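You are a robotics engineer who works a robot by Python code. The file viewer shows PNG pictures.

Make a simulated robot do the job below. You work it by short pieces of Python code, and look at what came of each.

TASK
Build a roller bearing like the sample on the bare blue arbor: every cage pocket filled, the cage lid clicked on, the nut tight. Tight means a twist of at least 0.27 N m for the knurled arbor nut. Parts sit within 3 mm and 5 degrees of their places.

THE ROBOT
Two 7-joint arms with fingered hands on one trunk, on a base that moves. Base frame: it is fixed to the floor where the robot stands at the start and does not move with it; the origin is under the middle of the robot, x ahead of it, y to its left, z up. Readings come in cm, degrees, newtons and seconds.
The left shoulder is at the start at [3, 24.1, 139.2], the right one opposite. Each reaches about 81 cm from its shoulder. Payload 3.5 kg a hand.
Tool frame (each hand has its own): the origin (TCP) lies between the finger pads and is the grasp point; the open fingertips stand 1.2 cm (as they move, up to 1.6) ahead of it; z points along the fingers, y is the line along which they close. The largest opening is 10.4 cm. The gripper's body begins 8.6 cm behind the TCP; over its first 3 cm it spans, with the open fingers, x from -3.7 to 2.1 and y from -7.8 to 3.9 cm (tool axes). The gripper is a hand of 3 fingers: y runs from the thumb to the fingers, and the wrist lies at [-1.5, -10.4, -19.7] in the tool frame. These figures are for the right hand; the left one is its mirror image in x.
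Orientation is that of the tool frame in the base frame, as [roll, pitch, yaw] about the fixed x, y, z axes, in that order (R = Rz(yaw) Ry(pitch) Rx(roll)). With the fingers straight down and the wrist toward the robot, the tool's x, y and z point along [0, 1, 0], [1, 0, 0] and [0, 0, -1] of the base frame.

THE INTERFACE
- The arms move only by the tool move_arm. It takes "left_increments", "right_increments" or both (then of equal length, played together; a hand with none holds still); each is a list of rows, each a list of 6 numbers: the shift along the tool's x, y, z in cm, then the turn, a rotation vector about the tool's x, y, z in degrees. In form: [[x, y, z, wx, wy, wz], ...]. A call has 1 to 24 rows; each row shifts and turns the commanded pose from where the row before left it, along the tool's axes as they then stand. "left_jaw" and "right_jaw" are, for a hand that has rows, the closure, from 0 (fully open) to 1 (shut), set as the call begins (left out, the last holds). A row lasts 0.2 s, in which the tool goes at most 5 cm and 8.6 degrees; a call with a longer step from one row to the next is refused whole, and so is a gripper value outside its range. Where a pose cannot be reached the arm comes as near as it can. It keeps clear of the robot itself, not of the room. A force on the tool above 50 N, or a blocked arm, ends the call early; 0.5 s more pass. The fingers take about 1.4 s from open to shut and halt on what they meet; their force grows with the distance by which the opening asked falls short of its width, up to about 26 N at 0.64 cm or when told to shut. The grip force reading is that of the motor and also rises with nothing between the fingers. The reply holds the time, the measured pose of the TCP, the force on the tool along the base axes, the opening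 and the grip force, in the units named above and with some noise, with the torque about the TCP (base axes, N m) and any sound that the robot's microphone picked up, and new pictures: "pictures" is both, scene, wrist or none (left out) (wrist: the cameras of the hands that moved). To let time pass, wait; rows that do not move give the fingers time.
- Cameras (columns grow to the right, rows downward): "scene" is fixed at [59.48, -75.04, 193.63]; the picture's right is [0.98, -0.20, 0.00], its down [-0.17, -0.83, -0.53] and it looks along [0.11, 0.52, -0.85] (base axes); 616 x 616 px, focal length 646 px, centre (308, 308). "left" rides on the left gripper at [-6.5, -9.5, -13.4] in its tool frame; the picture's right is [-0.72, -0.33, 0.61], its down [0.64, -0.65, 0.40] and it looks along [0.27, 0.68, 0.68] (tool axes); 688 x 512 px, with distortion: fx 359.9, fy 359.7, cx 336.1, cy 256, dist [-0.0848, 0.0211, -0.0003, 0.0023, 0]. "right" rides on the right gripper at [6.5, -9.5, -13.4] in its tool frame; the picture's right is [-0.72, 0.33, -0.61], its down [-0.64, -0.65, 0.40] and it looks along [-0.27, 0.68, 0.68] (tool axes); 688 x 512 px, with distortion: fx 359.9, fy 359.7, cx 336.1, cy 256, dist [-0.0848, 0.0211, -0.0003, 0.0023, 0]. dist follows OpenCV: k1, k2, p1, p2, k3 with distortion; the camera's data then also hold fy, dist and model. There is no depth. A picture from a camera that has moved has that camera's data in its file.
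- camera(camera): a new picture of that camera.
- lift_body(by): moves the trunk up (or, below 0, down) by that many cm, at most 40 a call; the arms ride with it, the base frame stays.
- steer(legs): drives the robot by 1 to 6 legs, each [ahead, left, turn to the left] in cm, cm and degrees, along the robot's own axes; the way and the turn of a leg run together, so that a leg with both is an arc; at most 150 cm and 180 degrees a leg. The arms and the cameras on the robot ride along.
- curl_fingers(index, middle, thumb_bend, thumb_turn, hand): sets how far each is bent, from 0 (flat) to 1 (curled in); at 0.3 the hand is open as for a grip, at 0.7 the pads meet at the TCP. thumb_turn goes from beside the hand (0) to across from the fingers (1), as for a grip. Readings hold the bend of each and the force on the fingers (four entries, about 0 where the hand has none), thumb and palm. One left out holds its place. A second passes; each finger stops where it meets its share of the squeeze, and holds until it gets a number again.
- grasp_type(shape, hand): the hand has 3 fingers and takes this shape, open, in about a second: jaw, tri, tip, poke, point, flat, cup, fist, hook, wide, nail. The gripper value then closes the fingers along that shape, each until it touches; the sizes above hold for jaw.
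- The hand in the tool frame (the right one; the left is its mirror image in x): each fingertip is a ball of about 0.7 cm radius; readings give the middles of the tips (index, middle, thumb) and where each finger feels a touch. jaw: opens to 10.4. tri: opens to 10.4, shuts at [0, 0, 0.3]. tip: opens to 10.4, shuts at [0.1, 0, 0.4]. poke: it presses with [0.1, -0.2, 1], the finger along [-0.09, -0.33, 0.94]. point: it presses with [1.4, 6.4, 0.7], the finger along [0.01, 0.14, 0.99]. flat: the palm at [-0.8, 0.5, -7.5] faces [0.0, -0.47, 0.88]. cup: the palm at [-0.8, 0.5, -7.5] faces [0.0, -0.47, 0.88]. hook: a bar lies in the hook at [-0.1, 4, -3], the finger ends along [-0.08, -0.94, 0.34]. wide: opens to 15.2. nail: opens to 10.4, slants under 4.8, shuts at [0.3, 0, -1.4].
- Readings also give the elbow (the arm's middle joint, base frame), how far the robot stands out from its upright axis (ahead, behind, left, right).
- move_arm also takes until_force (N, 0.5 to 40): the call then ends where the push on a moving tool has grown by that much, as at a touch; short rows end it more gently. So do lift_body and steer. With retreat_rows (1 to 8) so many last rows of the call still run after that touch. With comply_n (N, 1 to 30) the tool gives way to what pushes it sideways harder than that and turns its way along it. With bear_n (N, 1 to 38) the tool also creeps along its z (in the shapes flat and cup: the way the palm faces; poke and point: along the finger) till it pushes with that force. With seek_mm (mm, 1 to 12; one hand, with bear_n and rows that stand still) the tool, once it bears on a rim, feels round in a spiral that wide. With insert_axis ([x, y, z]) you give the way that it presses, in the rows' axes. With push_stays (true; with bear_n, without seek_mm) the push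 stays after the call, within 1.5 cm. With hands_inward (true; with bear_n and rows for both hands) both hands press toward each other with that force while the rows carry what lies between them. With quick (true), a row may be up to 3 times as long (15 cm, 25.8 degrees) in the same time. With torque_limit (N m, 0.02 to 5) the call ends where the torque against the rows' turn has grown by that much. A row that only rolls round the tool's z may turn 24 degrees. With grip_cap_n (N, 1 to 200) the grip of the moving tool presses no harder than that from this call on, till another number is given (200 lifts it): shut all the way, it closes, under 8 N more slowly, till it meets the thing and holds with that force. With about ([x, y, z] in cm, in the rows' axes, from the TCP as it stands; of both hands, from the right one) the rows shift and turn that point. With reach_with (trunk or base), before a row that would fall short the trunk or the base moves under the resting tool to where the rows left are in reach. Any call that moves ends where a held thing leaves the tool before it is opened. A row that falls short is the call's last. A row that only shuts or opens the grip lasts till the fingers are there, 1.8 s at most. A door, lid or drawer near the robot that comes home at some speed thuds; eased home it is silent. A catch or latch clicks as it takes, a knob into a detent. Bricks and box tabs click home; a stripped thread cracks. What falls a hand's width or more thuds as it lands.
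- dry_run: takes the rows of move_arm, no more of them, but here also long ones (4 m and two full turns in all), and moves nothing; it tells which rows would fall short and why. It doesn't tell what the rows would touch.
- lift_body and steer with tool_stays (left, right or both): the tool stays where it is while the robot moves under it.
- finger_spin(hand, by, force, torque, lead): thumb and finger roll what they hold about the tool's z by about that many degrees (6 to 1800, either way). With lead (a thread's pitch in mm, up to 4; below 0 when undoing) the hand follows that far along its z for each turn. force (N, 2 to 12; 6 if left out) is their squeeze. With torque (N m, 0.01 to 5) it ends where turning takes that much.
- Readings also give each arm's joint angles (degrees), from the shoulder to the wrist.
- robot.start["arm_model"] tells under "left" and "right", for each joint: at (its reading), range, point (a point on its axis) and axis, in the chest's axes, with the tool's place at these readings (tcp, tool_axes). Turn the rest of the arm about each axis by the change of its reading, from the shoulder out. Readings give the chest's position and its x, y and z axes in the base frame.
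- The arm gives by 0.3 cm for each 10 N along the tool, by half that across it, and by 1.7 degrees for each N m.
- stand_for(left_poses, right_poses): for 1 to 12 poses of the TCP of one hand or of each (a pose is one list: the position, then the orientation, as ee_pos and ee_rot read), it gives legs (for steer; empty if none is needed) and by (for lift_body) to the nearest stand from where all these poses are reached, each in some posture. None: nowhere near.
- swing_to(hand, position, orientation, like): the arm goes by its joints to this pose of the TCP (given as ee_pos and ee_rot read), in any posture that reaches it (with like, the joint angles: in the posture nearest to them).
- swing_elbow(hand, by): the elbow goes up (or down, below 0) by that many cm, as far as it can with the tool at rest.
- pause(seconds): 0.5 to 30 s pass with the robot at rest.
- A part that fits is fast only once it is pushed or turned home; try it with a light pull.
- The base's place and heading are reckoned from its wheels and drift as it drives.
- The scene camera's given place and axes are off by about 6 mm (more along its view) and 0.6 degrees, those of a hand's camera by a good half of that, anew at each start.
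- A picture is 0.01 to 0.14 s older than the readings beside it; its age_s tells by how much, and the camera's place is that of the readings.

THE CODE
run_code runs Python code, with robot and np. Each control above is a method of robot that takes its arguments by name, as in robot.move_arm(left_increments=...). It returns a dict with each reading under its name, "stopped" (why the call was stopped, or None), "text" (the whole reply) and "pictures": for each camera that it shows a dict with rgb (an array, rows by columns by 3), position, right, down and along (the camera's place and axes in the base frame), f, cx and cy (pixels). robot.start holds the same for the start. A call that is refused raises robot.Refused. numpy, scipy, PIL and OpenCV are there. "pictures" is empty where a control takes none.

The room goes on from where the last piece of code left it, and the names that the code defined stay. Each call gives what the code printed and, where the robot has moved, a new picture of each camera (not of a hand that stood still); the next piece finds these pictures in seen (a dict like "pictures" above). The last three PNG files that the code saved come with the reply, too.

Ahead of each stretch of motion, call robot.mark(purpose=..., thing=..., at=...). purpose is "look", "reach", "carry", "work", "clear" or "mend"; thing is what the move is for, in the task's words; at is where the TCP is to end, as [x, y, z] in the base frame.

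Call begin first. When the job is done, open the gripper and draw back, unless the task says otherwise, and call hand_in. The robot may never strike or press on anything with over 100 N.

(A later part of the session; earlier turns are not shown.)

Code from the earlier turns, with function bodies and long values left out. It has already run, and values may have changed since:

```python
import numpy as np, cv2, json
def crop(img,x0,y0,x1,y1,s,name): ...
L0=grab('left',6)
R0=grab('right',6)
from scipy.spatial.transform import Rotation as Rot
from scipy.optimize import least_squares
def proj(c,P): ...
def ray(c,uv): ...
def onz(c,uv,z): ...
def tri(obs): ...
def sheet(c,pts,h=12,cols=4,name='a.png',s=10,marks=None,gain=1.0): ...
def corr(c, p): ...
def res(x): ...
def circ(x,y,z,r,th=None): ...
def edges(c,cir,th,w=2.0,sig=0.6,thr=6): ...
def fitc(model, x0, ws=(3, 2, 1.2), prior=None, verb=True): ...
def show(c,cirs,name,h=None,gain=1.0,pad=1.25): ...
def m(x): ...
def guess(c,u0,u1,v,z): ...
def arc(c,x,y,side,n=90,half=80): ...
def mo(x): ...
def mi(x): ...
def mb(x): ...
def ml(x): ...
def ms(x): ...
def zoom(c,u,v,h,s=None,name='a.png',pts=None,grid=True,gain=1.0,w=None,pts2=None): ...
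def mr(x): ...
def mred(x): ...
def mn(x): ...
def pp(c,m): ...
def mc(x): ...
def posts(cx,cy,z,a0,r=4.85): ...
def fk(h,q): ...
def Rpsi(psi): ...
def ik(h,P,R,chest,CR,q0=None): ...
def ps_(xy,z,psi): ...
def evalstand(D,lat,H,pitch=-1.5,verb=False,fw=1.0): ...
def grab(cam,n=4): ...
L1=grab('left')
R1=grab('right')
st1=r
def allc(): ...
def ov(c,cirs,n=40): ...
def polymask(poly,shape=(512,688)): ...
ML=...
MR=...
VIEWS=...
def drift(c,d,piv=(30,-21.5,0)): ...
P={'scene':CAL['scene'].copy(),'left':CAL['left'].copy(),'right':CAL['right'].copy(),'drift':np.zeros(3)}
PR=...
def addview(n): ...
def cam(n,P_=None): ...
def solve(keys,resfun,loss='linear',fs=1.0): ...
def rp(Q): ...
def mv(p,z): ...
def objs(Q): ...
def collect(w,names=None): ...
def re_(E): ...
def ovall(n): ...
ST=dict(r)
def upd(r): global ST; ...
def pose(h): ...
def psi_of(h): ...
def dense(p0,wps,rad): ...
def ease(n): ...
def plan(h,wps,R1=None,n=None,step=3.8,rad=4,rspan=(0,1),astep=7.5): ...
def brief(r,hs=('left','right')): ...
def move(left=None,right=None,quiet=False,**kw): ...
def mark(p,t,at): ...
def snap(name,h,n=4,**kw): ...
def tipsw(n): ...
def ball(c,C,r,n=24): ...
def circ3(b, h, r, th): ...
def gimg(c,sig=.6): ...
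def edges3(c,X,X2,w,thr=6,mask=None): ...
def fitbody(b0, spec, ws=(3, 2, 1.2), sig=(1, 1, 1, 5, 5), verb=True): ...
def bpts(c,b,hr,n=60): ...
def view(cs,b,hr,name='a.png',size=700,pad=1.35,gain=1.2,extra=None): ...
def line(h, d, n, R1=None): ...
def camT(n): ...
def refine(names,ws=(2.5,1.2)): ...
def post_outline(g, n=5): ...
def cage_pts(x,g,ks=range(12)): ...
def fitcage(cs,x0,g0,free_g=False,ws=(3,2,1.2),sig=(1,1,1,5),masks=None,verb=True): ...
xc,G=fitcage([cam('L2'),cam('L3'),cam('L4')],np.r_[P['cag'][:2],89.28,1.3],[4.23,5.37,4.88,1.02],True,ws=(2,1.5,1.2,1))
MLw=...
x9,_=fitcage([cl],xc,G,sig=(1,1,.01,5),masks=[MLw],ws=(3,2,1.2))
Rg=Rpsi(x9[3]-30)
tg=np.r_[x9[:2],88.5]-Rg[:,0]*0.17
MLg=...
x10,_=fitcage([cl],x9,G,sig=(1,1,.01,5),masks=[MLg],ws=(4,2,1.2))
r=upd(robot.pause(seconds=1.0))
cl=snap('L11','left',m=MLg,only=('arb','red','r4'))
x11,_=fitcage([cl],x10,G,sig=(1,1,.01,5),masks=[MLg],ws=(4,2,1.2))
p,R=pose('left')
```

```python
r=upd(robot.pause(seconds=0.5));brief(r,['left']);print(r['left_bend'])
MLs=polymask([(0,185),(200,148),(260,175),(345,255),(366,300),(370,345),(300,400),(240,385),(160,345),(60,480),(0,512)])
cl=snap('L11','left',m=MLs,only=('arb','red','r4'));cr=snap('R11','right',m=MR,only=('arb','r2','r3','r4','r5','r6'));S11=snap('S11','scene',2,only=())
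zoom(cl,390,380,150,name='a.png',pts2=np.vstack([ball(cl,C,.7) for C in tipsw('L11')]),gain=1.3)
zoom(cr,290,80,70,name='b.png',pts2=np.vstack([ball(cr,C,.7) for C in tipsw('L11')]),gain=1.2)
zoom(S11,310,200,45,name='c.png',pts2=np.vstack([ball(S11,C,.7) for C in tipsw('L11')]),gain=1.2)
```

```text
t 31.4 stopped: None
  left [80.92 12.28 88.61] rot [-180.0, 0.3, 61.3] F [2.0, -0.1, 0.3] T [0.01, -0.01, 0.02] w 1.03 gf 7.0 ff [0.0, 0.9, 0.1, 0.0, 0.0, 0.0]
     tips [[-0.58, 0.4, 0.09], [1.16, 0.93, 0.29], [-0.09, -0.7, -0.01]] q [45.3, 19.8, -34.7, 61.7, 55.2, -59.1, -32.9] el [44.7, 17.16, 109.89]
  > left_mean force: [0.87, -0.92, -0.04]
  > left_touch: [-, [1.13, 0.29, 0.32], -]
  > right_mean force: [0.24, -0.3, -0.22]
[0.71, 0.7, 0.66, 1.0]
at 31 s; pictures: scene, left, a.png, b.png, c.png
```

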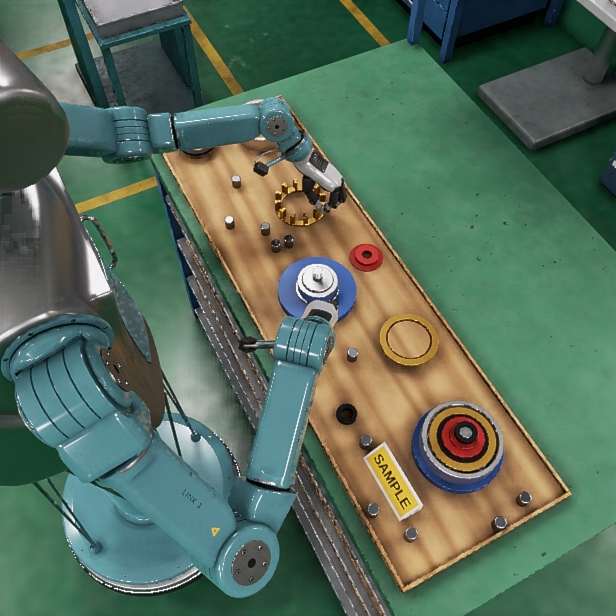

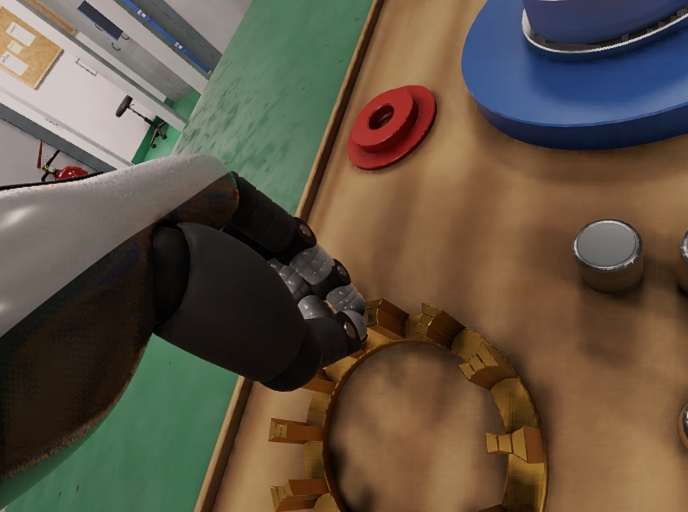

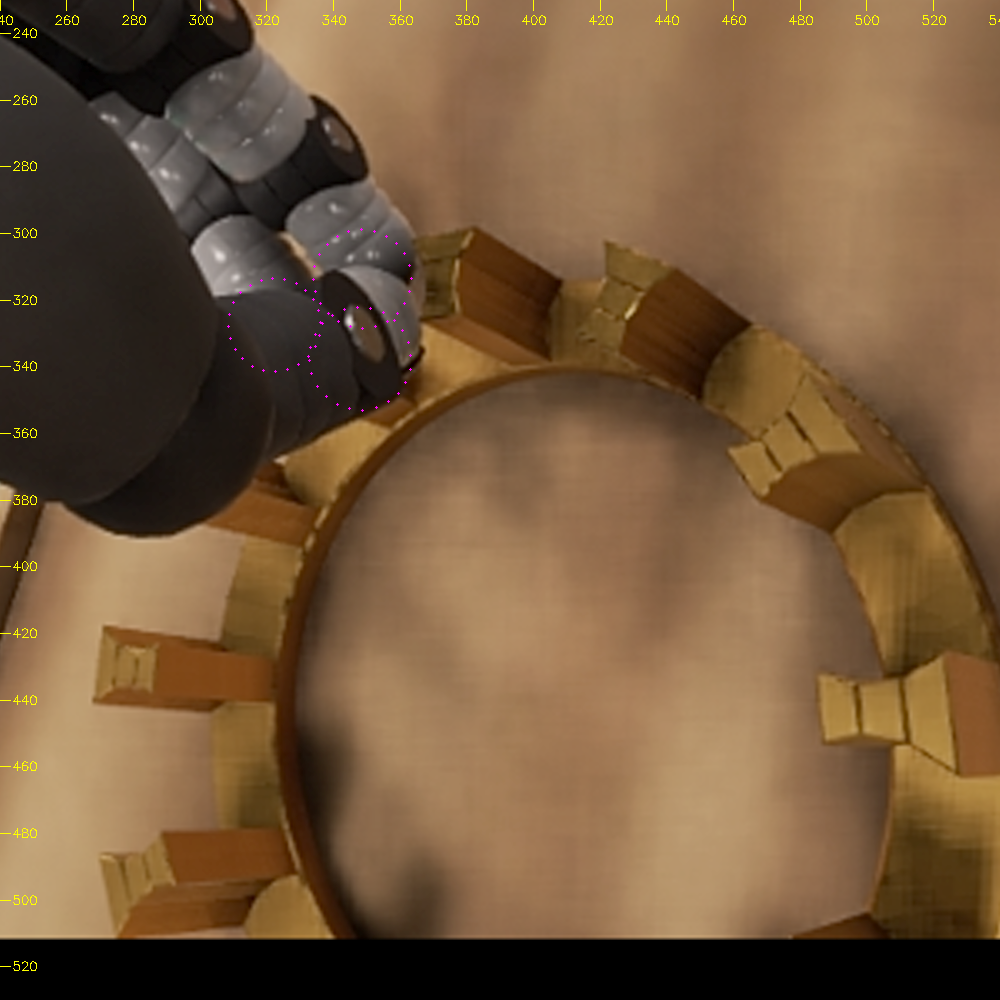

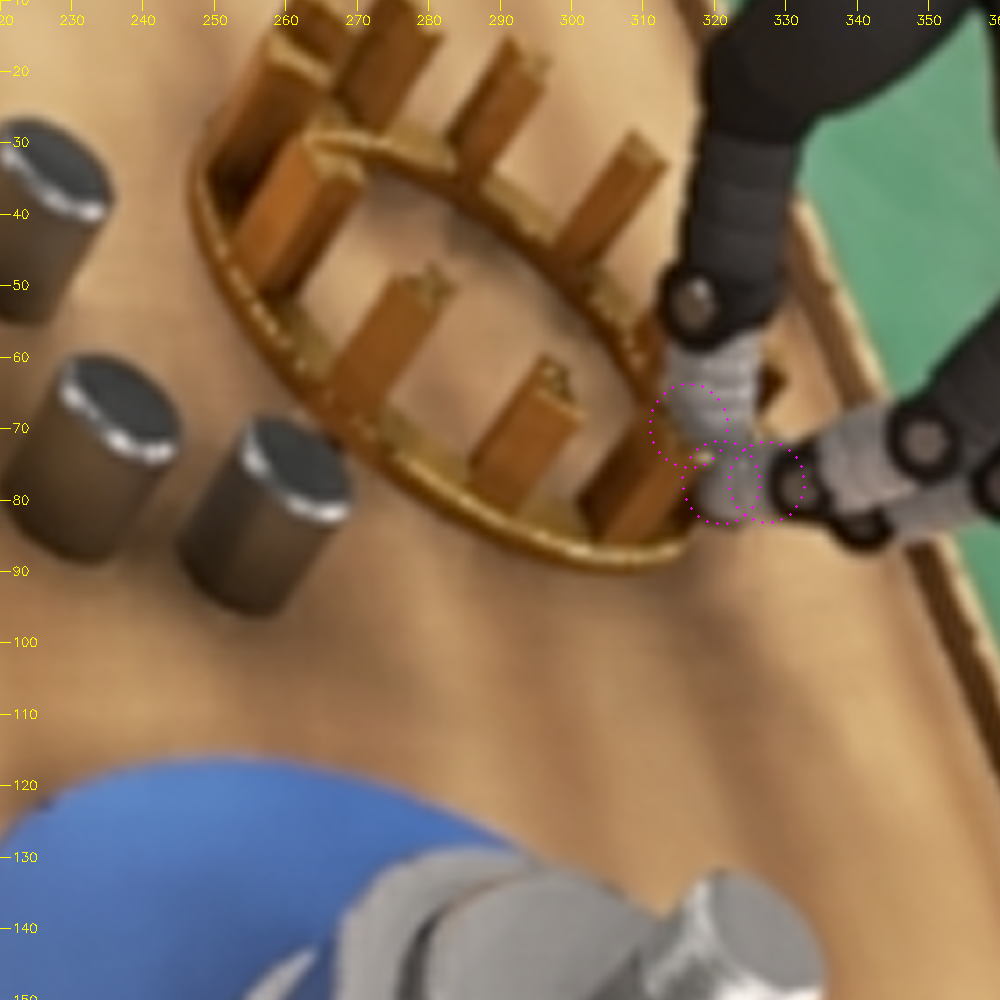

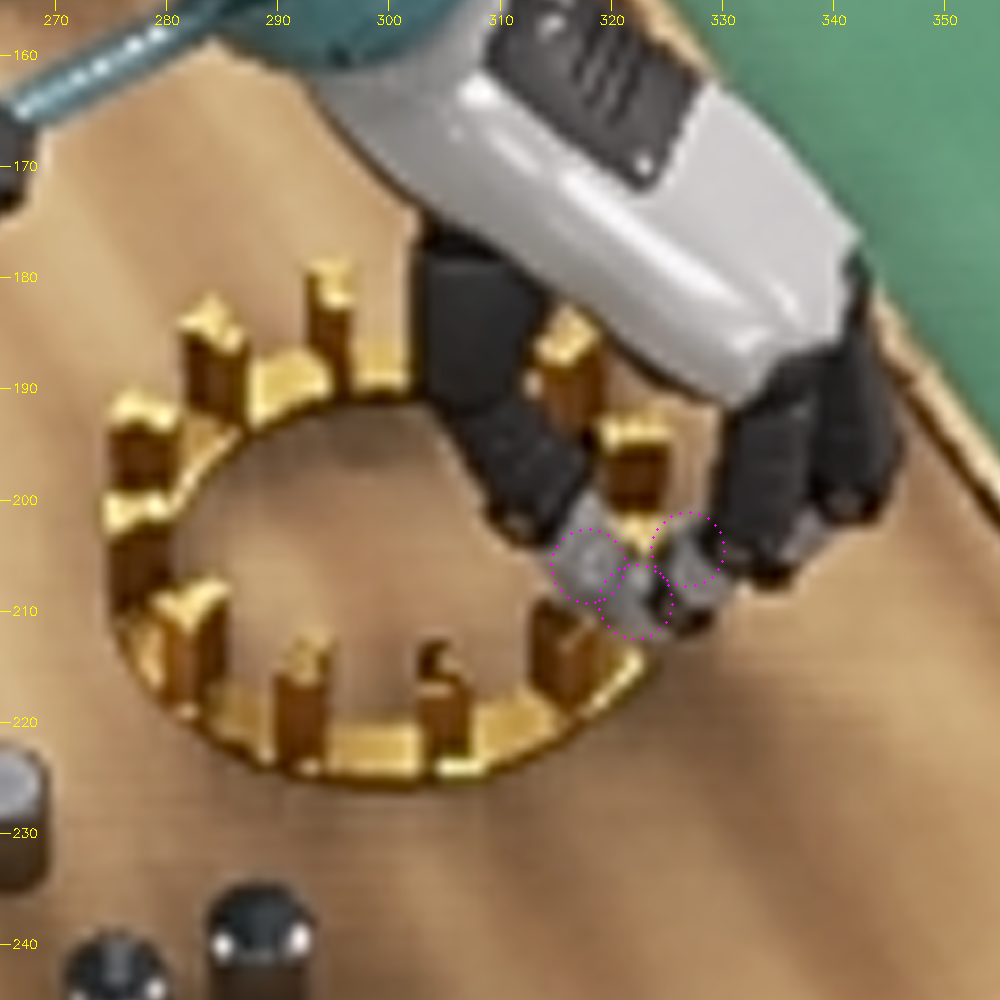

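```python
for n in ('L3','L4','L6','L7','L8','L9','L10','L11','R6','R7','R8','R9','R11'): print(n,camT(n)[0],camT(n)[1][:,2],camT(n)[1][:,0])
for h,c,s in (('left',L0,robot.start),('right',R0,robot.start),('left',L1,st1),('right',R1,st1)):
    p=np.array(s[h+'_ee_pos']);R=Rot.from_euler('xyz',s[h+'_ee_rot'],degrees=True).as_matrix()
    print(h,R.T@(c['position']-p));print(R.T@np.stack([c['right'],c['down'],c['along']],1))
print(ST['left_ee_pos'],cl['position'],VIEWS['L11']['c']['position'],seen['left']['position'])
```

```text
L3 [ -6.614  -9.439 -13.289] [0.269 0.685 0.677] [-0.719 -0.325  0.615]
L4 [ -6.64   -9.475 -13.541] [0.268 0.682 0.681] [-0.721 -0.327  0.611]
L6 [ -6.482  -9.57  -13.341] [0.271 0.684 0.678] [-0.72  -0.324  0.614]
L7 [ -6.648  -9.521 -13.355] [0.268 0.683 0.68 ] [-0.719 -0.328  0.613]
L8 [ -6.627  -9.394 -13.315] [0.27  0.684 0.678] [-0.718 -0.326  0.615]
L9 [ -6.683  -9.485 -13.204] [0.267 0.685 0.678] [-0.72  -0.326  0.613]
L10 [ -6.549  -9.565 -13.266] [0.269 0.684 0.679] [-0.718 -0.327  0.614]
L11 [ -6.622  -9.615 -13.306] [0.27  0.683 0.679] [-0.719 -0.326  0.613]
R6 [  6.466  -9.458 -13.385] [-0.268  0.685  0.678] [-0.719  0.326 -0.614]
R7 [  6.457  -9.453 -13.395] [-0.268  0.685  0.677] [-0.719  0.326 -0.614]
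R8 [  6.452  -9.462 -13.385] [-0.268  0.685  0.677] [-0.719  0.326 -0.614]
R9 [  6.457  -9.453 -13.385] [-0.268  0.685  0.677] [-0.719  0.326 -0.614]
R11 [  6.482  -9.4   -13.418] [-0.269  0.682  0.68 ] [-0.72   0.327 -0.613]
left [ -6.47  -9.59 -13.39]
[[-0.72   0.64   0.268]
 [-0.326 -0.653  0.684]
 [ 0.612  0.405  0.679]]
right [  6.58  -9.6  -13.39]
[[-0.719 -0.642 -0.267]
 [ 0.327 -0.652  0.684]
 [-0.613  0.404  0.679]]
left [ -6.478  -9.524 -13.195]
[[-0.721  0.64   0.267]
 [-0.327 -0.653  0.683]
 [ 0.611  0.405  0.68 ]]
right [  6.325  -9.578 -13.39 ]
[[-0.719 -0.642 -0.268]
 [ 0.327 -0.651  0.684]
 [-0.614  0.404  0.678]]
[80.92, 12.28, 88.61] [ 69.611  11.098 101.682] [ 69.34  11.15 101.95] [ 69.34  11.15 101.95]
at 31 s; pictures: none, as the robot has not moved
```

```python
MNT={'left':(np.array([-6.5,-9.5,-13.4]),np.array([[-0.7196,0.6405,0.2682],[-0.3265,-0.6525,0.6838],[0.6128,0.4045,0.6788]])),
     'right':(np.array([6.5,-9.5,-13.4]),np.array([[-0.7196,-0.6405,-0.2682],[0.3265,-0.6525,0.6838],[-0.6128,0.4045,0.6788]]))}
def rp_(s,h): return np.array(s[h+'_ee_pos']),Rot.from_euler('xyz',s[h+'_ee_rot'],degrees=True).as_matrix()
VIEWS['L0']['tcp']=rp_(robot.start,'left');VIEWS['R0']['tcp']=rp_(robot.start,'right');VIEWS['L1']['tcp']=rp_(st1,'left');VIEWS['R1']['tcp']=rp_(st1,'right')
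VIEWS['L2']['tcp']=rp_({'left_ee_pos':[64.14,11.65,104.74],'left_ee_rot':[179.8,-0.1,107.2]},'left');VIEWS['R2']['tcp']=rp_({'right_ee_pos':[83.65,-57.43,108.44],'right_ee_rot':[179.9,0.0,107.2]},'right')
def from_tcp(c,tcp,h):
    p,R=tcp;q=dict(c);q['position']=p+R@MNT[h][0];q['right'],q['down'],q['along']=(R@MNT[h][1]).T;return q
for n,v in VIEWS.items():
    if v['t']!='scene': v['c_rep']=v['c'];v['c_tcp']=from_tcp(v['c'],v['tcp'],v['t'])
VIEWS['L9']['only']=('red','r4');VIEWS['L10']['only']=('red','r4');VIEWS['L11']['only']=('red','r4')
for n in ('L9','L10','L11'): VIEWS[n]['only']+=('arb',);VIEWS[n]['m']=VIEWS[n]['m']|polymask([(510,0),(688,0),(688,100),(560,112),(515,60)])
for n in ('L0','L1','L2','L3','L4','L5','R0','R1','R2'): VIEWS[n]['skip']=('cag','nut')
refine(['L9','L10','L11','R9','R11'],ws=(4,2.5,1.2))
names=[n for n in VIEWS if n not in('S11','R7','R8','R9','L5')]
E=collect(1.2,names);Pkeep={k:v.copy() for k,v in P.items()}
keys=[k for k in P if not(k[0]=='v' and k[1:] not in names) and k not in('cag','nut')]
RES={}
for hyp in ('c_rep','c_tcp'):
    P.update({k:v.copy() for k,v in Pkeep.items()})
    for n,v in VIEWS.items():
        if v['t']!='scene': v['c']=v[hyp]
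    f,ix=solve(keys,re_(E),'cauchy',0.6)
    pv=np.array([P['v'+n] for n in names if n!='S'])
    print(hyp,f.cost,'view rms',np.sqrt((pv**2).mean(0)),'\n left',P['left'],'\n right',P['right'],P['z0'],P['arb'])
    RES[hyp]={k:v.copy() for k,v in P.items()}
```

```text
L9 [-0.058  0.004 -0.017 -0.03  -0.053 -0.041]
L10 [-0.014 -0.035  0.003 -0.012  0.001 -0.033]
L11 [-0.079 -0.088  0.011  0.031 -0.065 -0.056]
R9 [-0.047 -0.008 -0.004 -0.001 -0.028  0.035]
R11 [-0.009  0.012  0.011 -0.03   0.008  0.035]
c_rep 370.168506415287 view rms [0.025 0.028 0.025 0.031 0.036 0.029] 
 left [-0.06   0.052  0.403  0.055  0.038  0.195] 
 right [ 0.175 -0.218  0.021 -0.089  0.194  0.203] [86.258] [75.987 -7.56   1.675  7.763  5.272  2.965]
c_tcp 382.67307913233464 view rms [0.029 0.034 0.037 0.039 0.042 0.029] 
 left [-0.013  0.018  0.408  0.042  0.047  0.204] 
 right [ 0.267 -0.254  0.027 -0.111  0.203  0.128] [86.314] [76.008 -7.566  1.67   7.766  5.265  2.964]
at 31 s; pictures: none, as the robot has not moved
```

```python
def avgcam(a,b):
    q=dict(a)
    for k in ('position','right','down','along'): q[k]=(np.array(a[k])+np.array(b[k]))/2
    return q
for n,v in VIEWS.items():
    if v['t']!='scene': v['c']=avgcam(v['c_rep'],v['c_tcp'])
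Lm=dict(rgb=np.mean([VIEWS[n]['c']['rgb'] for n in('L0','L1','L2')],0).astype(np.uint8))
Rm=dict(rgb=np.mean([VIEWS[n]['c']['rgb'] for n in('R0','R1','R2')],0).astype(np.uint8))
zoom(Lm,280,315,175,w=160,s=4,name='a.png',gain=2.2);zoom(Rm,392,325,175,w=160,s=4,name='b.png',gain=1.9)
```

```text
at 31 s; pictures: a.png, b.png
```

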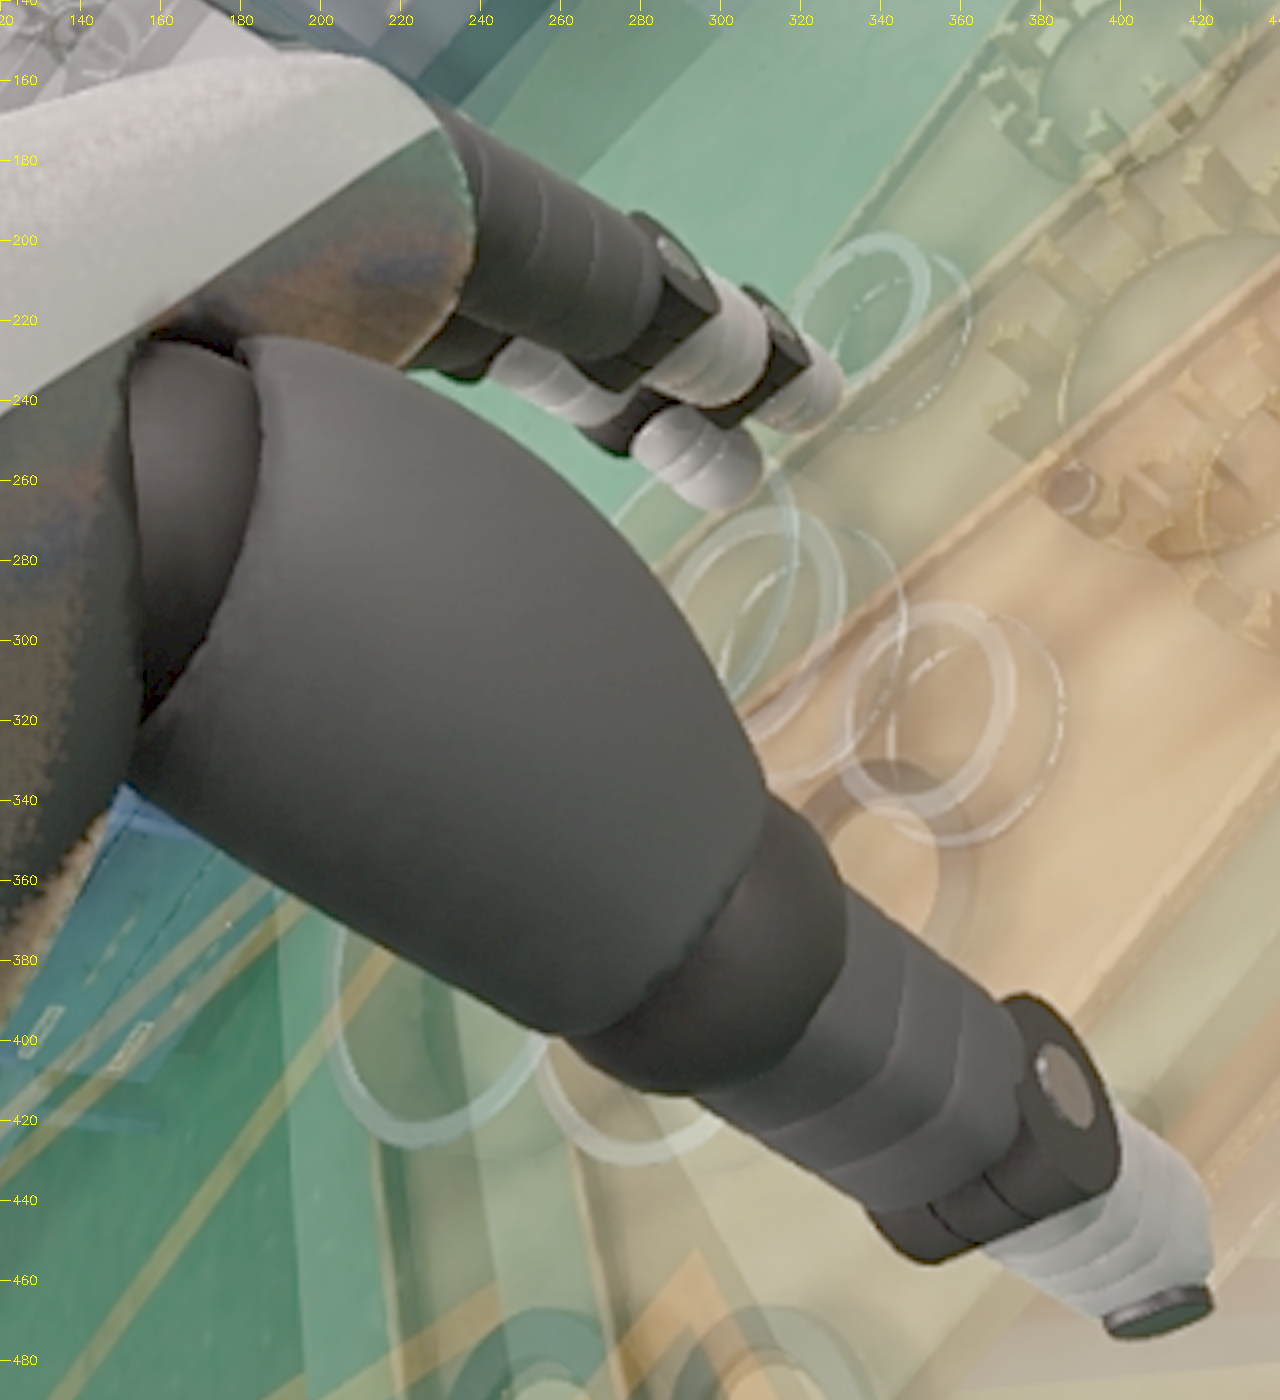

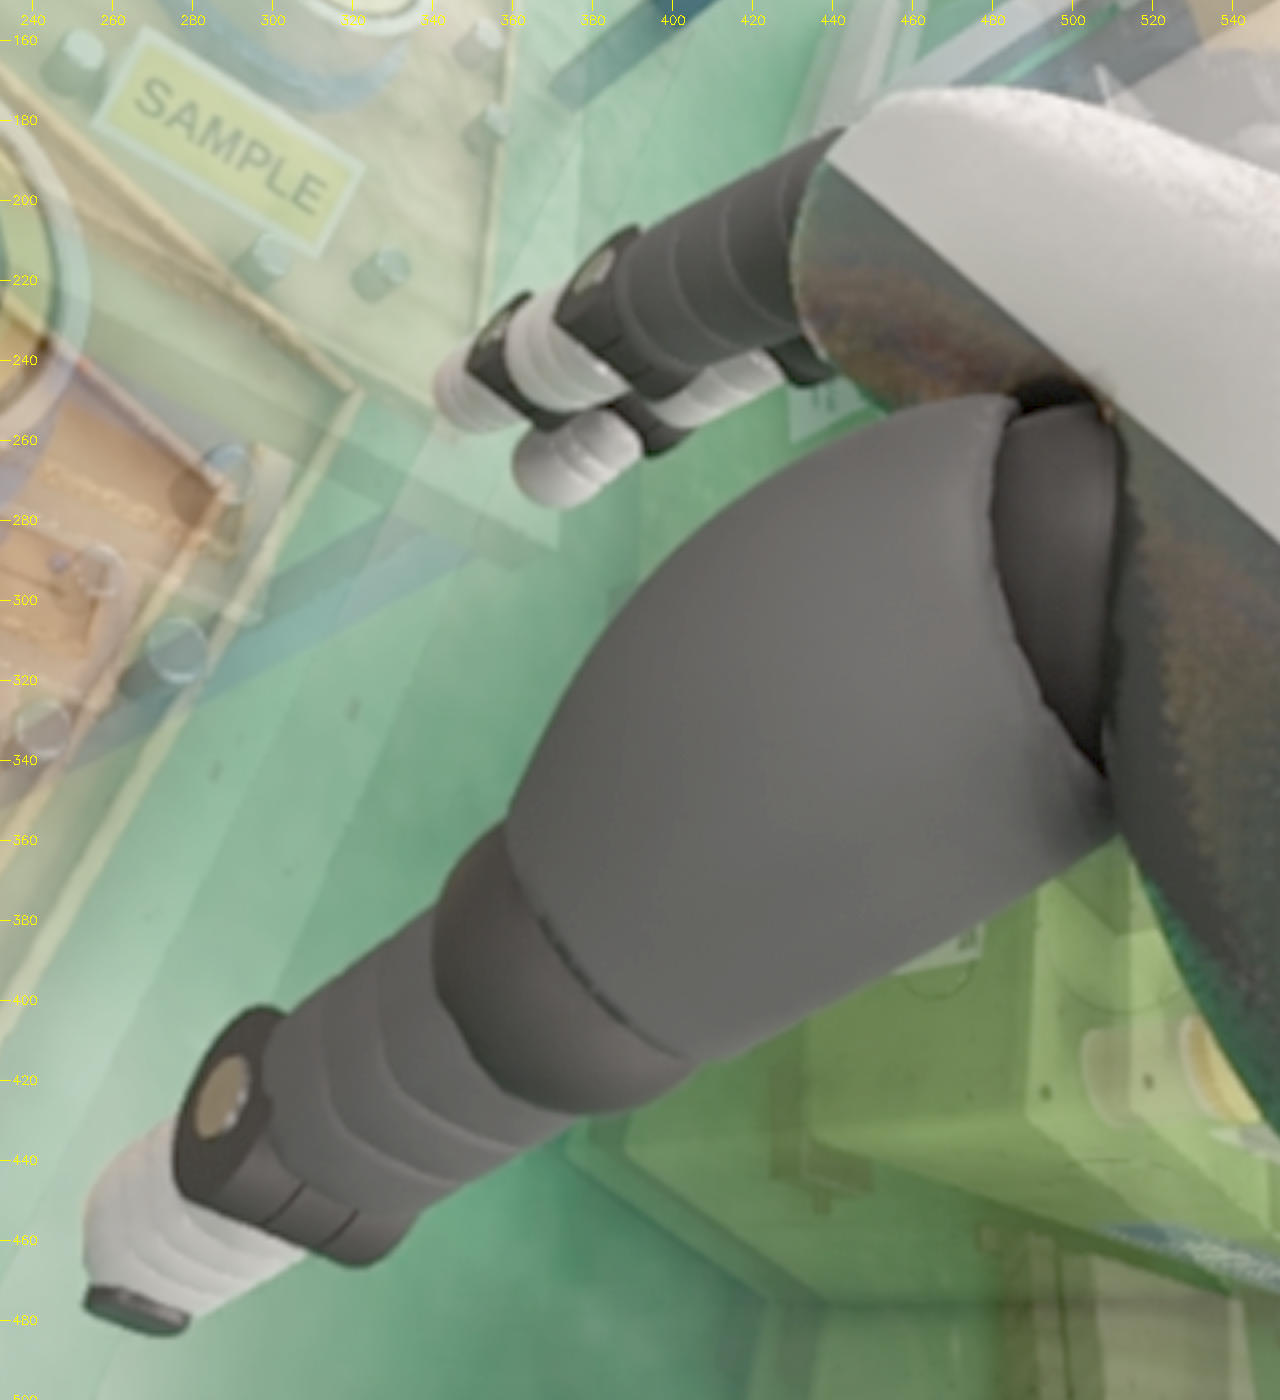

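```python
FEAT=[((386.7,411.5),(287.3,424.0),11.6),((289.6,204.6),(381.2,217.0),18.6),((315.2,220.5),(355.5,231.5),19.9),((229,172.3),(438.7,190),13.4),((150.7,336.5),(511.3,359),8.0),((180.5,225.3),(486,249.7),8.5),((423.5,465.5),(252.5,476.5),13.0),((299.5,256.3),(371,266),21.5),((311.3,337.5),(358.3,355),9.7)]
def toolcam(h,Q=None):
    Q=Q or P;c={k:v for k,v in VIEWS['L0' if h=='left' else 'R0']['c'].items() if k not in('rgb','_g')}
    return corr(from_tcp(c,(np.zeros(3),np.eye(3)),h),Q[h])
P.update({k:v.copy() for k,v in RES['c_rep'].items()})
P['fd']=np.array([f_[2] for f_ in FEAT]);PR['fd']=(P['fd'].copy(),np.full(len(FEAT),0.7))
def rfeat(Q):
    a,b_=toolcam('left',Q),toolcam('right',Q);d=ray(a,[f_[0] for f_ in FEAT]);X=a['position']+d*(Q['fd']/(d@a['along']))[:,None]
    return ((proj(b_,X*[-1,1,1])-np.array([f_[1] for f_ in FEAT]))/0.6).ravel()
for k in PR:
    if k[0]=='v': PR[k]=(np.zeros(6),np.array([.06,.06,.06,.05,.05,.05]))
def solve2(keys,E,extra,fs=0.6,wt=0.6):
    Fe=re_(E)
    def F(Q):
        r=Fe(Q);return np.r_[wt*np.sign(r)*fs*np.sqrt(np.log1p((r/fs)**2)),extra(Q)]
    return solve(keys,F)
keys=[k for k in P if not(k[0]=='v' and k[1:] not in names) and k not in('cag','nut')]
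for it in range(2):
    f,ix=solve2(keys,E,rfeat);E=collect(1.2,names)
pv=np.array([P['v'+n] for n in names if n!='S'])
print(f.cost,'view rms',np.sqrt((pv**2).mean(0)));print((rfeat(P)*.6).reshape(-1,2).round(1).tolist(),P['fd'])
for k in P: print(k,P[k])
Cv=np.linalg.inv(f.jac.T@f.jac);sd=np.sqrt(np.diag(Cv))
for k in('left','right','z0'): i=keys.index(k);print(k,'sd',sd[ix[i]:ix[i+1]])
```

```text
152.83710838856567 view rms [0.036 0.023 0.027 0.011 0.018 0.012]
[[-0.4, 0.1], [-0.9, -0.2], [-0.3, 0.1], [0.5, 0.0], [1.1, 0.4], [-1.2, -0.1], [-0.4, -0.9], [-0.3, -0.1], [0.7, 0.2]] [11.6   18.489 19.979 13.271  7.728  9.019 11.685 21.45  10.188]
scene [ 0.251  0.169 -1.119 -0.498  0.249 -0.613]
left [-0.094  0.265  0.365  0.082 -0.029  0.095]
right [ 0.094 -0.386 -0.024 -0.077  0.246  0.086]
drift [ 0.186 -0.218  0.131]
vL0 [-0.02  -0.005  0.01   0.002 -0.024  0.016]
vR0 [-0.001  0.017 -0.012  0.    -0.004 -0.01 ]
vL1 [-0.019  0.01   0.041 -0.007 -0.01   0.005]
vR1 [ 0.072  0.004  0.026  0.005  0.042 -0.016]
vL2 [-0.033 -0.001  0.021 -0.007 -0.014 -0.031]
vR2 [-0.027  0.034 -0.032 -0.018 -0.022  0.013]
r0 [64.046 24.003]
r1 [61.103 12.696]
r2 [68.299  9.643]
r3 [69.712  4.85 ]
r4 [72.553  5.621]
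r5 [ 79.55  -22.792]
r6 [ 71.98  -24.634]
r7 [ 77.926 -39.731]
r8 [ 76.353 -51.255]
r9 [ 81.356 -56.107]
r10 [ 95.944 -57.151]
r11 [101.289 -54.149]
z0 [86.23]
rolr [0.974 2.253]
arb [75.95  -7.393  1.687  7.787  5.28   2.968]
inn [78.154 27.64   2.853  3.882  3.014  4.2  ]
out [72.394 39.982  3.505  6.797  5.957]
blk [56.733 37.2    2.263  4.307  3.001]
lid [ 90.646 -21.858   2.102   5.543   4.267]
cag [80.853 12.591  5.394  4.388]
red [87.775 -0.658  3.532  1.135  2.345  1.022]
nut [ 76.019 -34.153   1.518   1.673]
sam [ 93.34  -43.444   5.301]
vL3 [-0.009 -0.016 -0.029  0.017  0.009 -0.001]
vL4 [ 0.    -0.011 -0.016  0.    -0.001 -0.002]
vL5 [ 0.    -0.003  0.006  0.016  0.004  0.009]
vL6 [ 0.018 -0.025 -0.001  0.018  0.006  0.002]
vR6 [ 0.043 -0.015  0.027  0.006  0.018 -0.002]
vL7 [ 0.001 -0.027 -0.021  0.012  0.015 -0.011]
vR7 [-0.029  0.012  0.016 -0.033 -0.015  0.013]
vL8 [ 0.045  0.004  0.044 -0.005  0.019  0.002]
vR8 [-0.028 -0.016  0.018 -0.012 -0.024  0.007]
vL9 [ 0.04   0.005 -0.036 -0.002  0.015  0.002]
vR9 [-0.047 -0.008 -0.004 -0.001 -0.028  0.035]
vL10 [ 0.074  0.034 -0.015 -0.008  0.022  0.015]
vL11 [ 0.012 -0.05  -0.024  0.009  0.003 -0.001]
vR11 [ 0.034  0.035  0.037 -0.021  0.018  0.008]
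fd [11.6   18.489 19.979 13.271  7.728  9.019 11.685 21.45  10.188]
left sd [0.11  0.078 0.12  0.063 0.065 0.044]
right sd [0.111 0.081 0.121 0.074 0.071 0.05 ]
z0 sd [0.175]
at 31 s; pictures: none, as the robot has not moved
```

```python
z0=P['z0'][0];A=P['arb'][:2].copy()
def snap(name,h,n=4,**kw):
    c=grab(h,n)
    if h=='scene':
        VIEWS[name]=dict(c=c,t=h,g='pre',**kw);return cam(name)
    VIEWS[name]=dict(c=avgcam(c,from_tcp(c,pose(h),h)),t=h,g='post',tcp=pose(h),tips=np.array(ST[h+'_fingertips']),**kw)
    P['v'+name]=np.zeros(6);PR['v'+name]=(np.zeros(6),np.array([.06,.06,.06,.05,.05,.05]))
    return cam(name)
xc,G=fitcage([cam('L2'),cam('L3'),cam('L4'),cam('L9')],[80.9,12.85,89.2,1.4],G,True,ws=(3,2,1.2,1),masks=[ML,ML,ML,MLw])
x10,_=fitcage([cam('L10')],xc,G,sig=(1,1,.01,5),masks=[MLg],ws=(3,2,1.2));p,R=VIEWS['L10']['tcp'];print('was in tool',R.T@(x10[:3]-p))
cl=cam('L11');X=onz(cl,[(505,445),(278,431),(472,363),(424,315)],xc[2]);print(X)
f=least_squares(lambda c:np.linalg.norm(X[:,:2]-c,axis=1)-4.88,[76.5,15]);d=X[:,:2]-f.x;an=np.degrees(np.arctan2(d[:,1],d[:,0]))%30;print(f.x,an)
x11,_=fitcage([cl,cam('R11')],np.r_[f.x,xc[2],np.degrees(np.angle(np.exp(1j*np.radians(an*12)).mean()))/12],G,sig=(1,1,.01,5),masks=[MLs,None],ws=(4,2,1.2))
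zoom(cl,390,380,150,name='a.png',pts=proj(cl,cage_pts(x11,G)[0]),pts2=np.vstack([ball(cl,C,.7) for C in tipsw('L11')]),gain=1.3)
```

```text
cage [80.975 12.846 89.182  1.414  4.336  5.469  4.902  1.043] n 627 med 0.34
cage [80.928 12.839 89.186  1.655  4.336  5.469  4.902  1.043] n 90 med 0.44
was in tool [ 0.553 -0.317 -0.569]
[[72.543 12.932 89.182]
 [80.921 18.077 89.182]
 [74.555 11.194 89.182]
 [77.055 10.401 89.182]]
[76.869 15.351] [29.209  3.935  0.896  2.161]
cage [76.756 15.436 89.188  1.67   4.336  5.469  4.902  1.043] n 213 med 0.42
at 31 s; pictures: a.png
```

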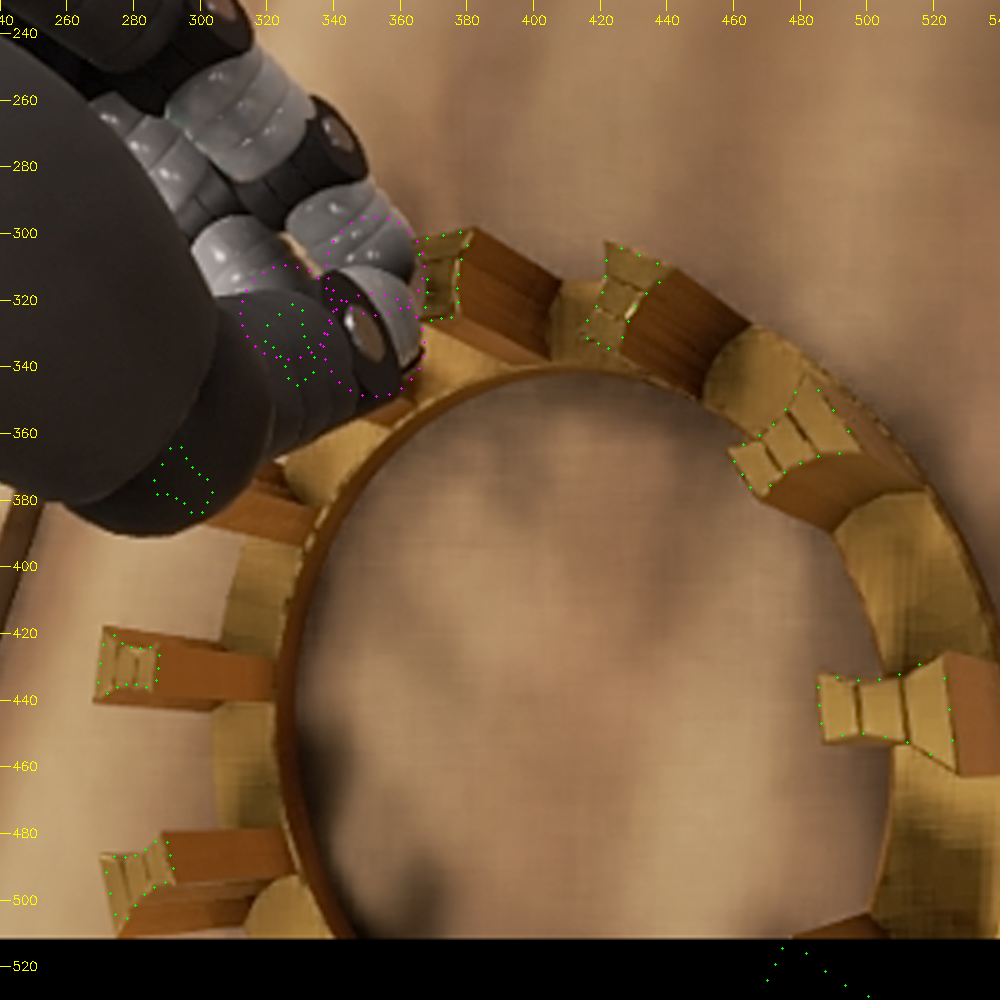

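```python
def cagegrip(xc_,psi0):
    an=xc_[3]+30*np.round((psi0-xc_[3])/30)
    Rg=Rpsi(an-1.0);return np.r_[xc_[:2],88.45]-Rg[:,0]*0.10+Rg[:,1]*0.08,Rg
tg,Rg=cagegrip(x11,-29);p,R=pose('left')
mark('mend','cage',tg)
rows=plan('left',[p+[0,0,4.5],tg+[0,0,4.7],tg],Rg,rad=3,step=1.2)
print(len(rows))
r=move(left=rows,left_jaw=0.17)
cl=snap('L12','left',m=MLw,only=('red','r4'))
x12,_=fitcage([cl],x11,G,sig=(1,1,.01,5),masks=[MLw],ws=(4,2,1.2))
p,R=pose('left');print('cage in tool',R.T@(x12[:3]-p),'posts',[(R.T@(x12[:3]+s*5.47*np.array([np.cos(np.radians(x12[3]-30)),np.sin(np.radians(x12[3]-30)),0])-p)) for s in(1,-1)])
zoom(cl,360,340,150,name='a.png',pts=proj(cl,cage_pts(x12,G)[0]),pts2=np.vstack([ball(cl,C,.7) for C in tipsw('L12')]),gain=1.3)
```

```text
13
t 34.5 stopped: None
  left [76.54 15.38 88.5 ] rot [-179.9, -0.4, 60.3] F [0.0, 0.3, -0.1] T [-0.01, -0.01, 0.0] w 12.63 gf 0.0 ff [0.1, 0.0, 0.0, 0.0, 0.1, 0.0]
     tips [[-0.66, 7.05, -0.35], [1.15, 7.01, -0.19], [0.04, -7.11, -0.52]] q [38.9, 27.5, -32.0, 71.9, 58.1, -61.0, -33.9] el [40.41, 19.95, 109.16]
  > left joints allow a turn about the tool's z of: [40.0, -150.0]
cage [76.637 15.47  89.196  1.8    4.336  5.469  4.902  1.043] n 111 med 0.43
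cage in tool [ 0.131  0.038 -0.695] posts [array([ 0.274,  5.506, -0.704]), array([-0.012, -5.43 , -0.687])]
at 35 s; pictures: scene, left, a.png
```

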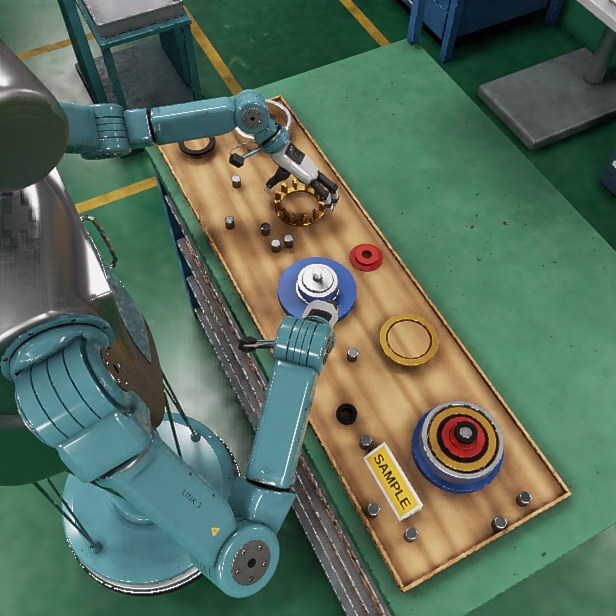

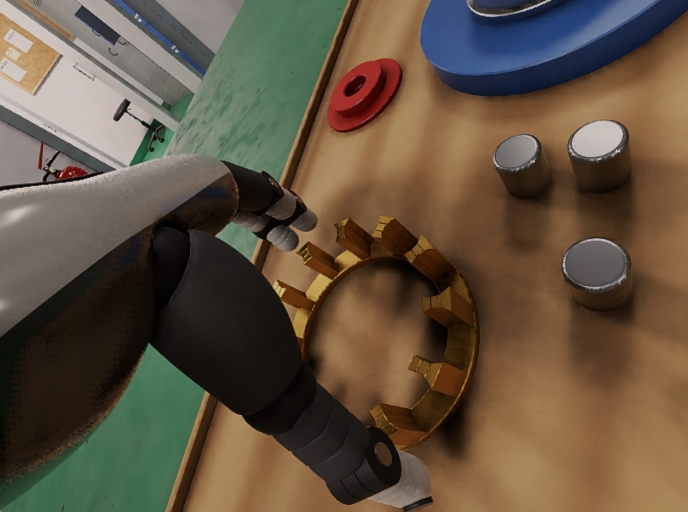

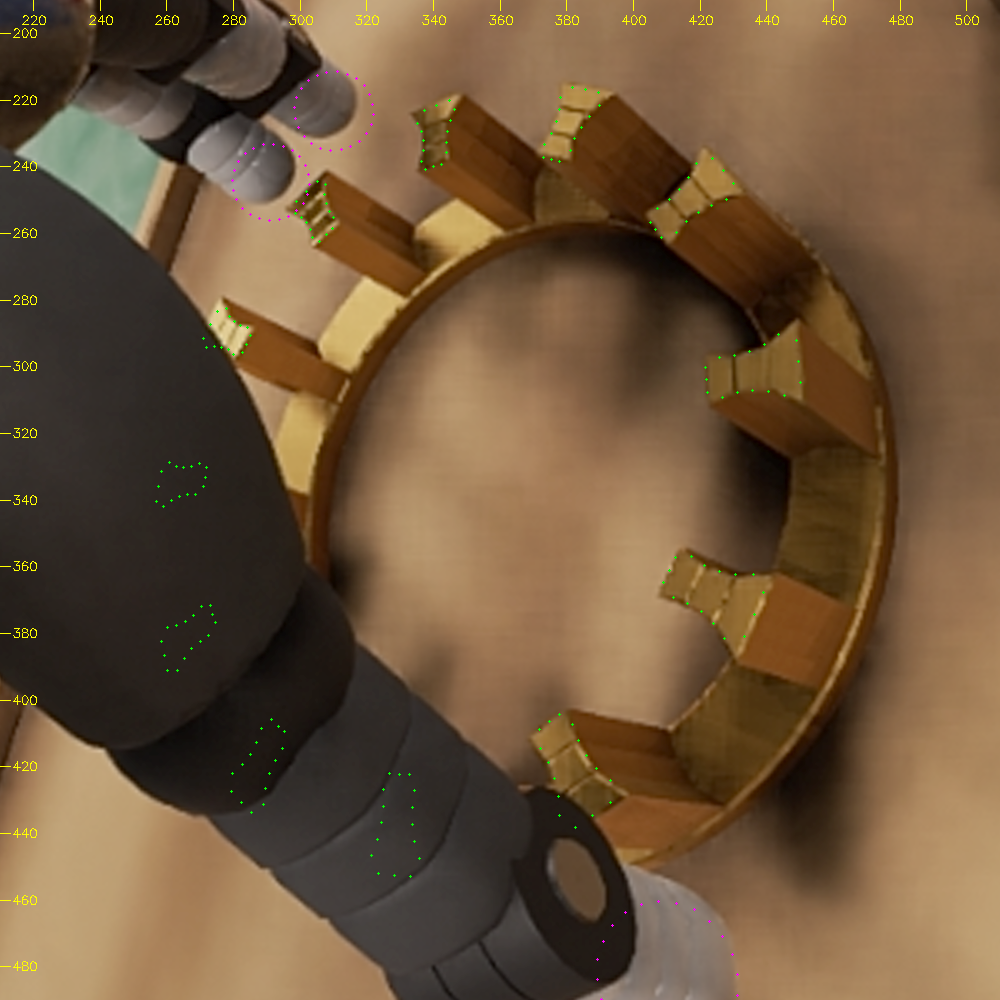

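```python
r=move(left=np.zeros((1,6)),left_jaw=0.37,grip_cap_n=16)
cl=snap('L13','left',m=MLg,only=('red','r4'))
x13,_=fitcage([cl],x12,G,sig=(1,1,.01,5),masks=[MLg],ws=(4,2,1.2))
p,R=pose('left');print('cage in tool',R.T@(x13[:3]-p))
```

```text
t 35.9 stopped: None
  left [76.63 15.39 88.47] rot [-179.8, -0.4, 60.4] F [-1.8, 0.1, 1.0] T [-0.02, 0.0, -0.01] w 9.32 gf 0.1 ff [0.0, 0.0, 0.1, 0.1, 1.8, 0.0]
     tips [[-0.48, 3.98, 0.64], [1.16, 4.8, 0.44], [-0.01, -4.65, 0.5]] q [38.8, 27.6, -32.0, 72.0, 58.1, -61.0, -33.8] el [40.09, 20.24, 109.37]
  > left_mean force: [-0.51, 0.22, 0.63]
  > left_touch: [-, -, [-0.08, -3.78, -0.22]]
  > right_mean force: [0.06, -0.1, -0.05]
  > left joints allow a turn about the tool's z of: [40.0, -150.0]
cage [76.509 15.321 89.197  1.43   4.336  5.469  4.902  1.043] n 29 med 0.38
cage in tool [-0.115 -0.074 -0.728]
at 36 s; pictures: scene, left
```

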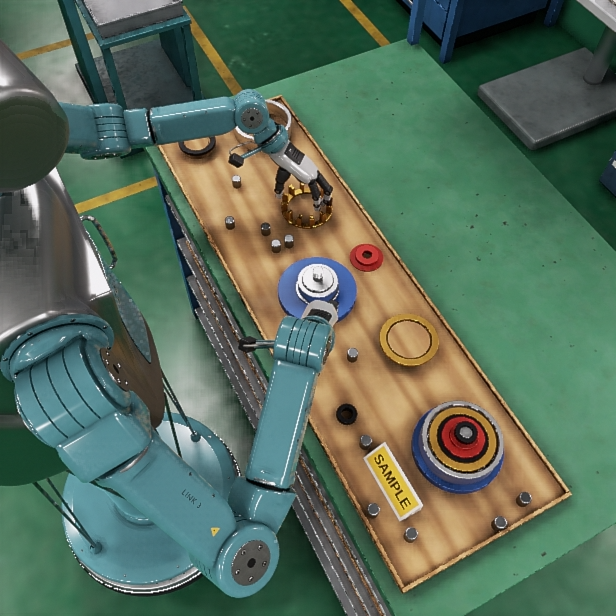

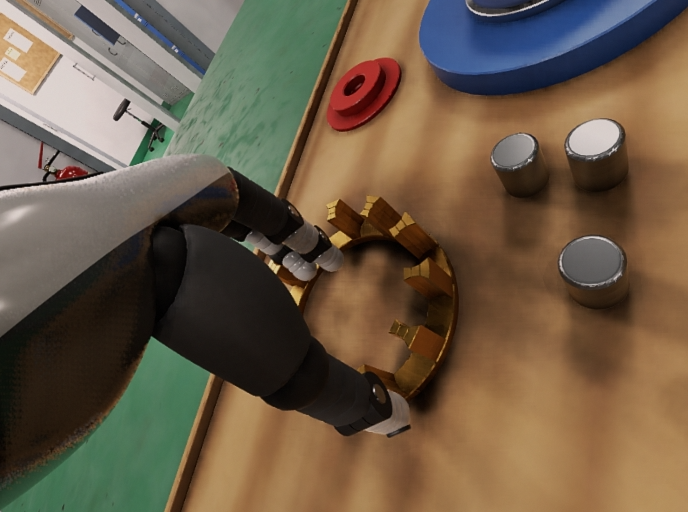

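```python
cl=snap('L13','left',m=MLg,only=('red','r4'));cr=snap('R13','right',m=MR,only=('arb','r2','r3','r4','r5','r6'));S13=snap('S13','scene',2,only=())
p,R=pose('left')
x13,_=fitcage([cl,cr],np.r_[(x12[:3]+R[:,1]*1.6)[:2],89.19,x12[3]],G,sig=(1,1,.01,5),masks=[MLg,None],ws=(6,4,2,1.2))
print('cage in tool',R.T@(x13[:3]-p))
bl=lambda c,n: np.vstack([ball(c,C,.7) for C in tipsw(n)])
zoom(cl,350,300,120,name='a.png',pts=proj(cl,cage_pts(x13,G)[0]),pts2=bl(cl,'L13'),gain=1.4)
zoom(cr,300,60,60,w=80,name='b.png',pts=proj(cr,cage_pts(x13,G)[0]),pts2=bl(cr,'L13'),gain=1.2)
zoom(S13,308,200,40,name='c.png',pts2=bl(S13,'L13'),gain=1.2)
```

```text
cage [78.148 14.547 89.203  1.146  4.336  5.469  4.902  1.043] n 223 med 0.44
cage in tool [ 0.022  1.734 -0.739]
at 36 s; pictures: a.png, b.png, c.png
```

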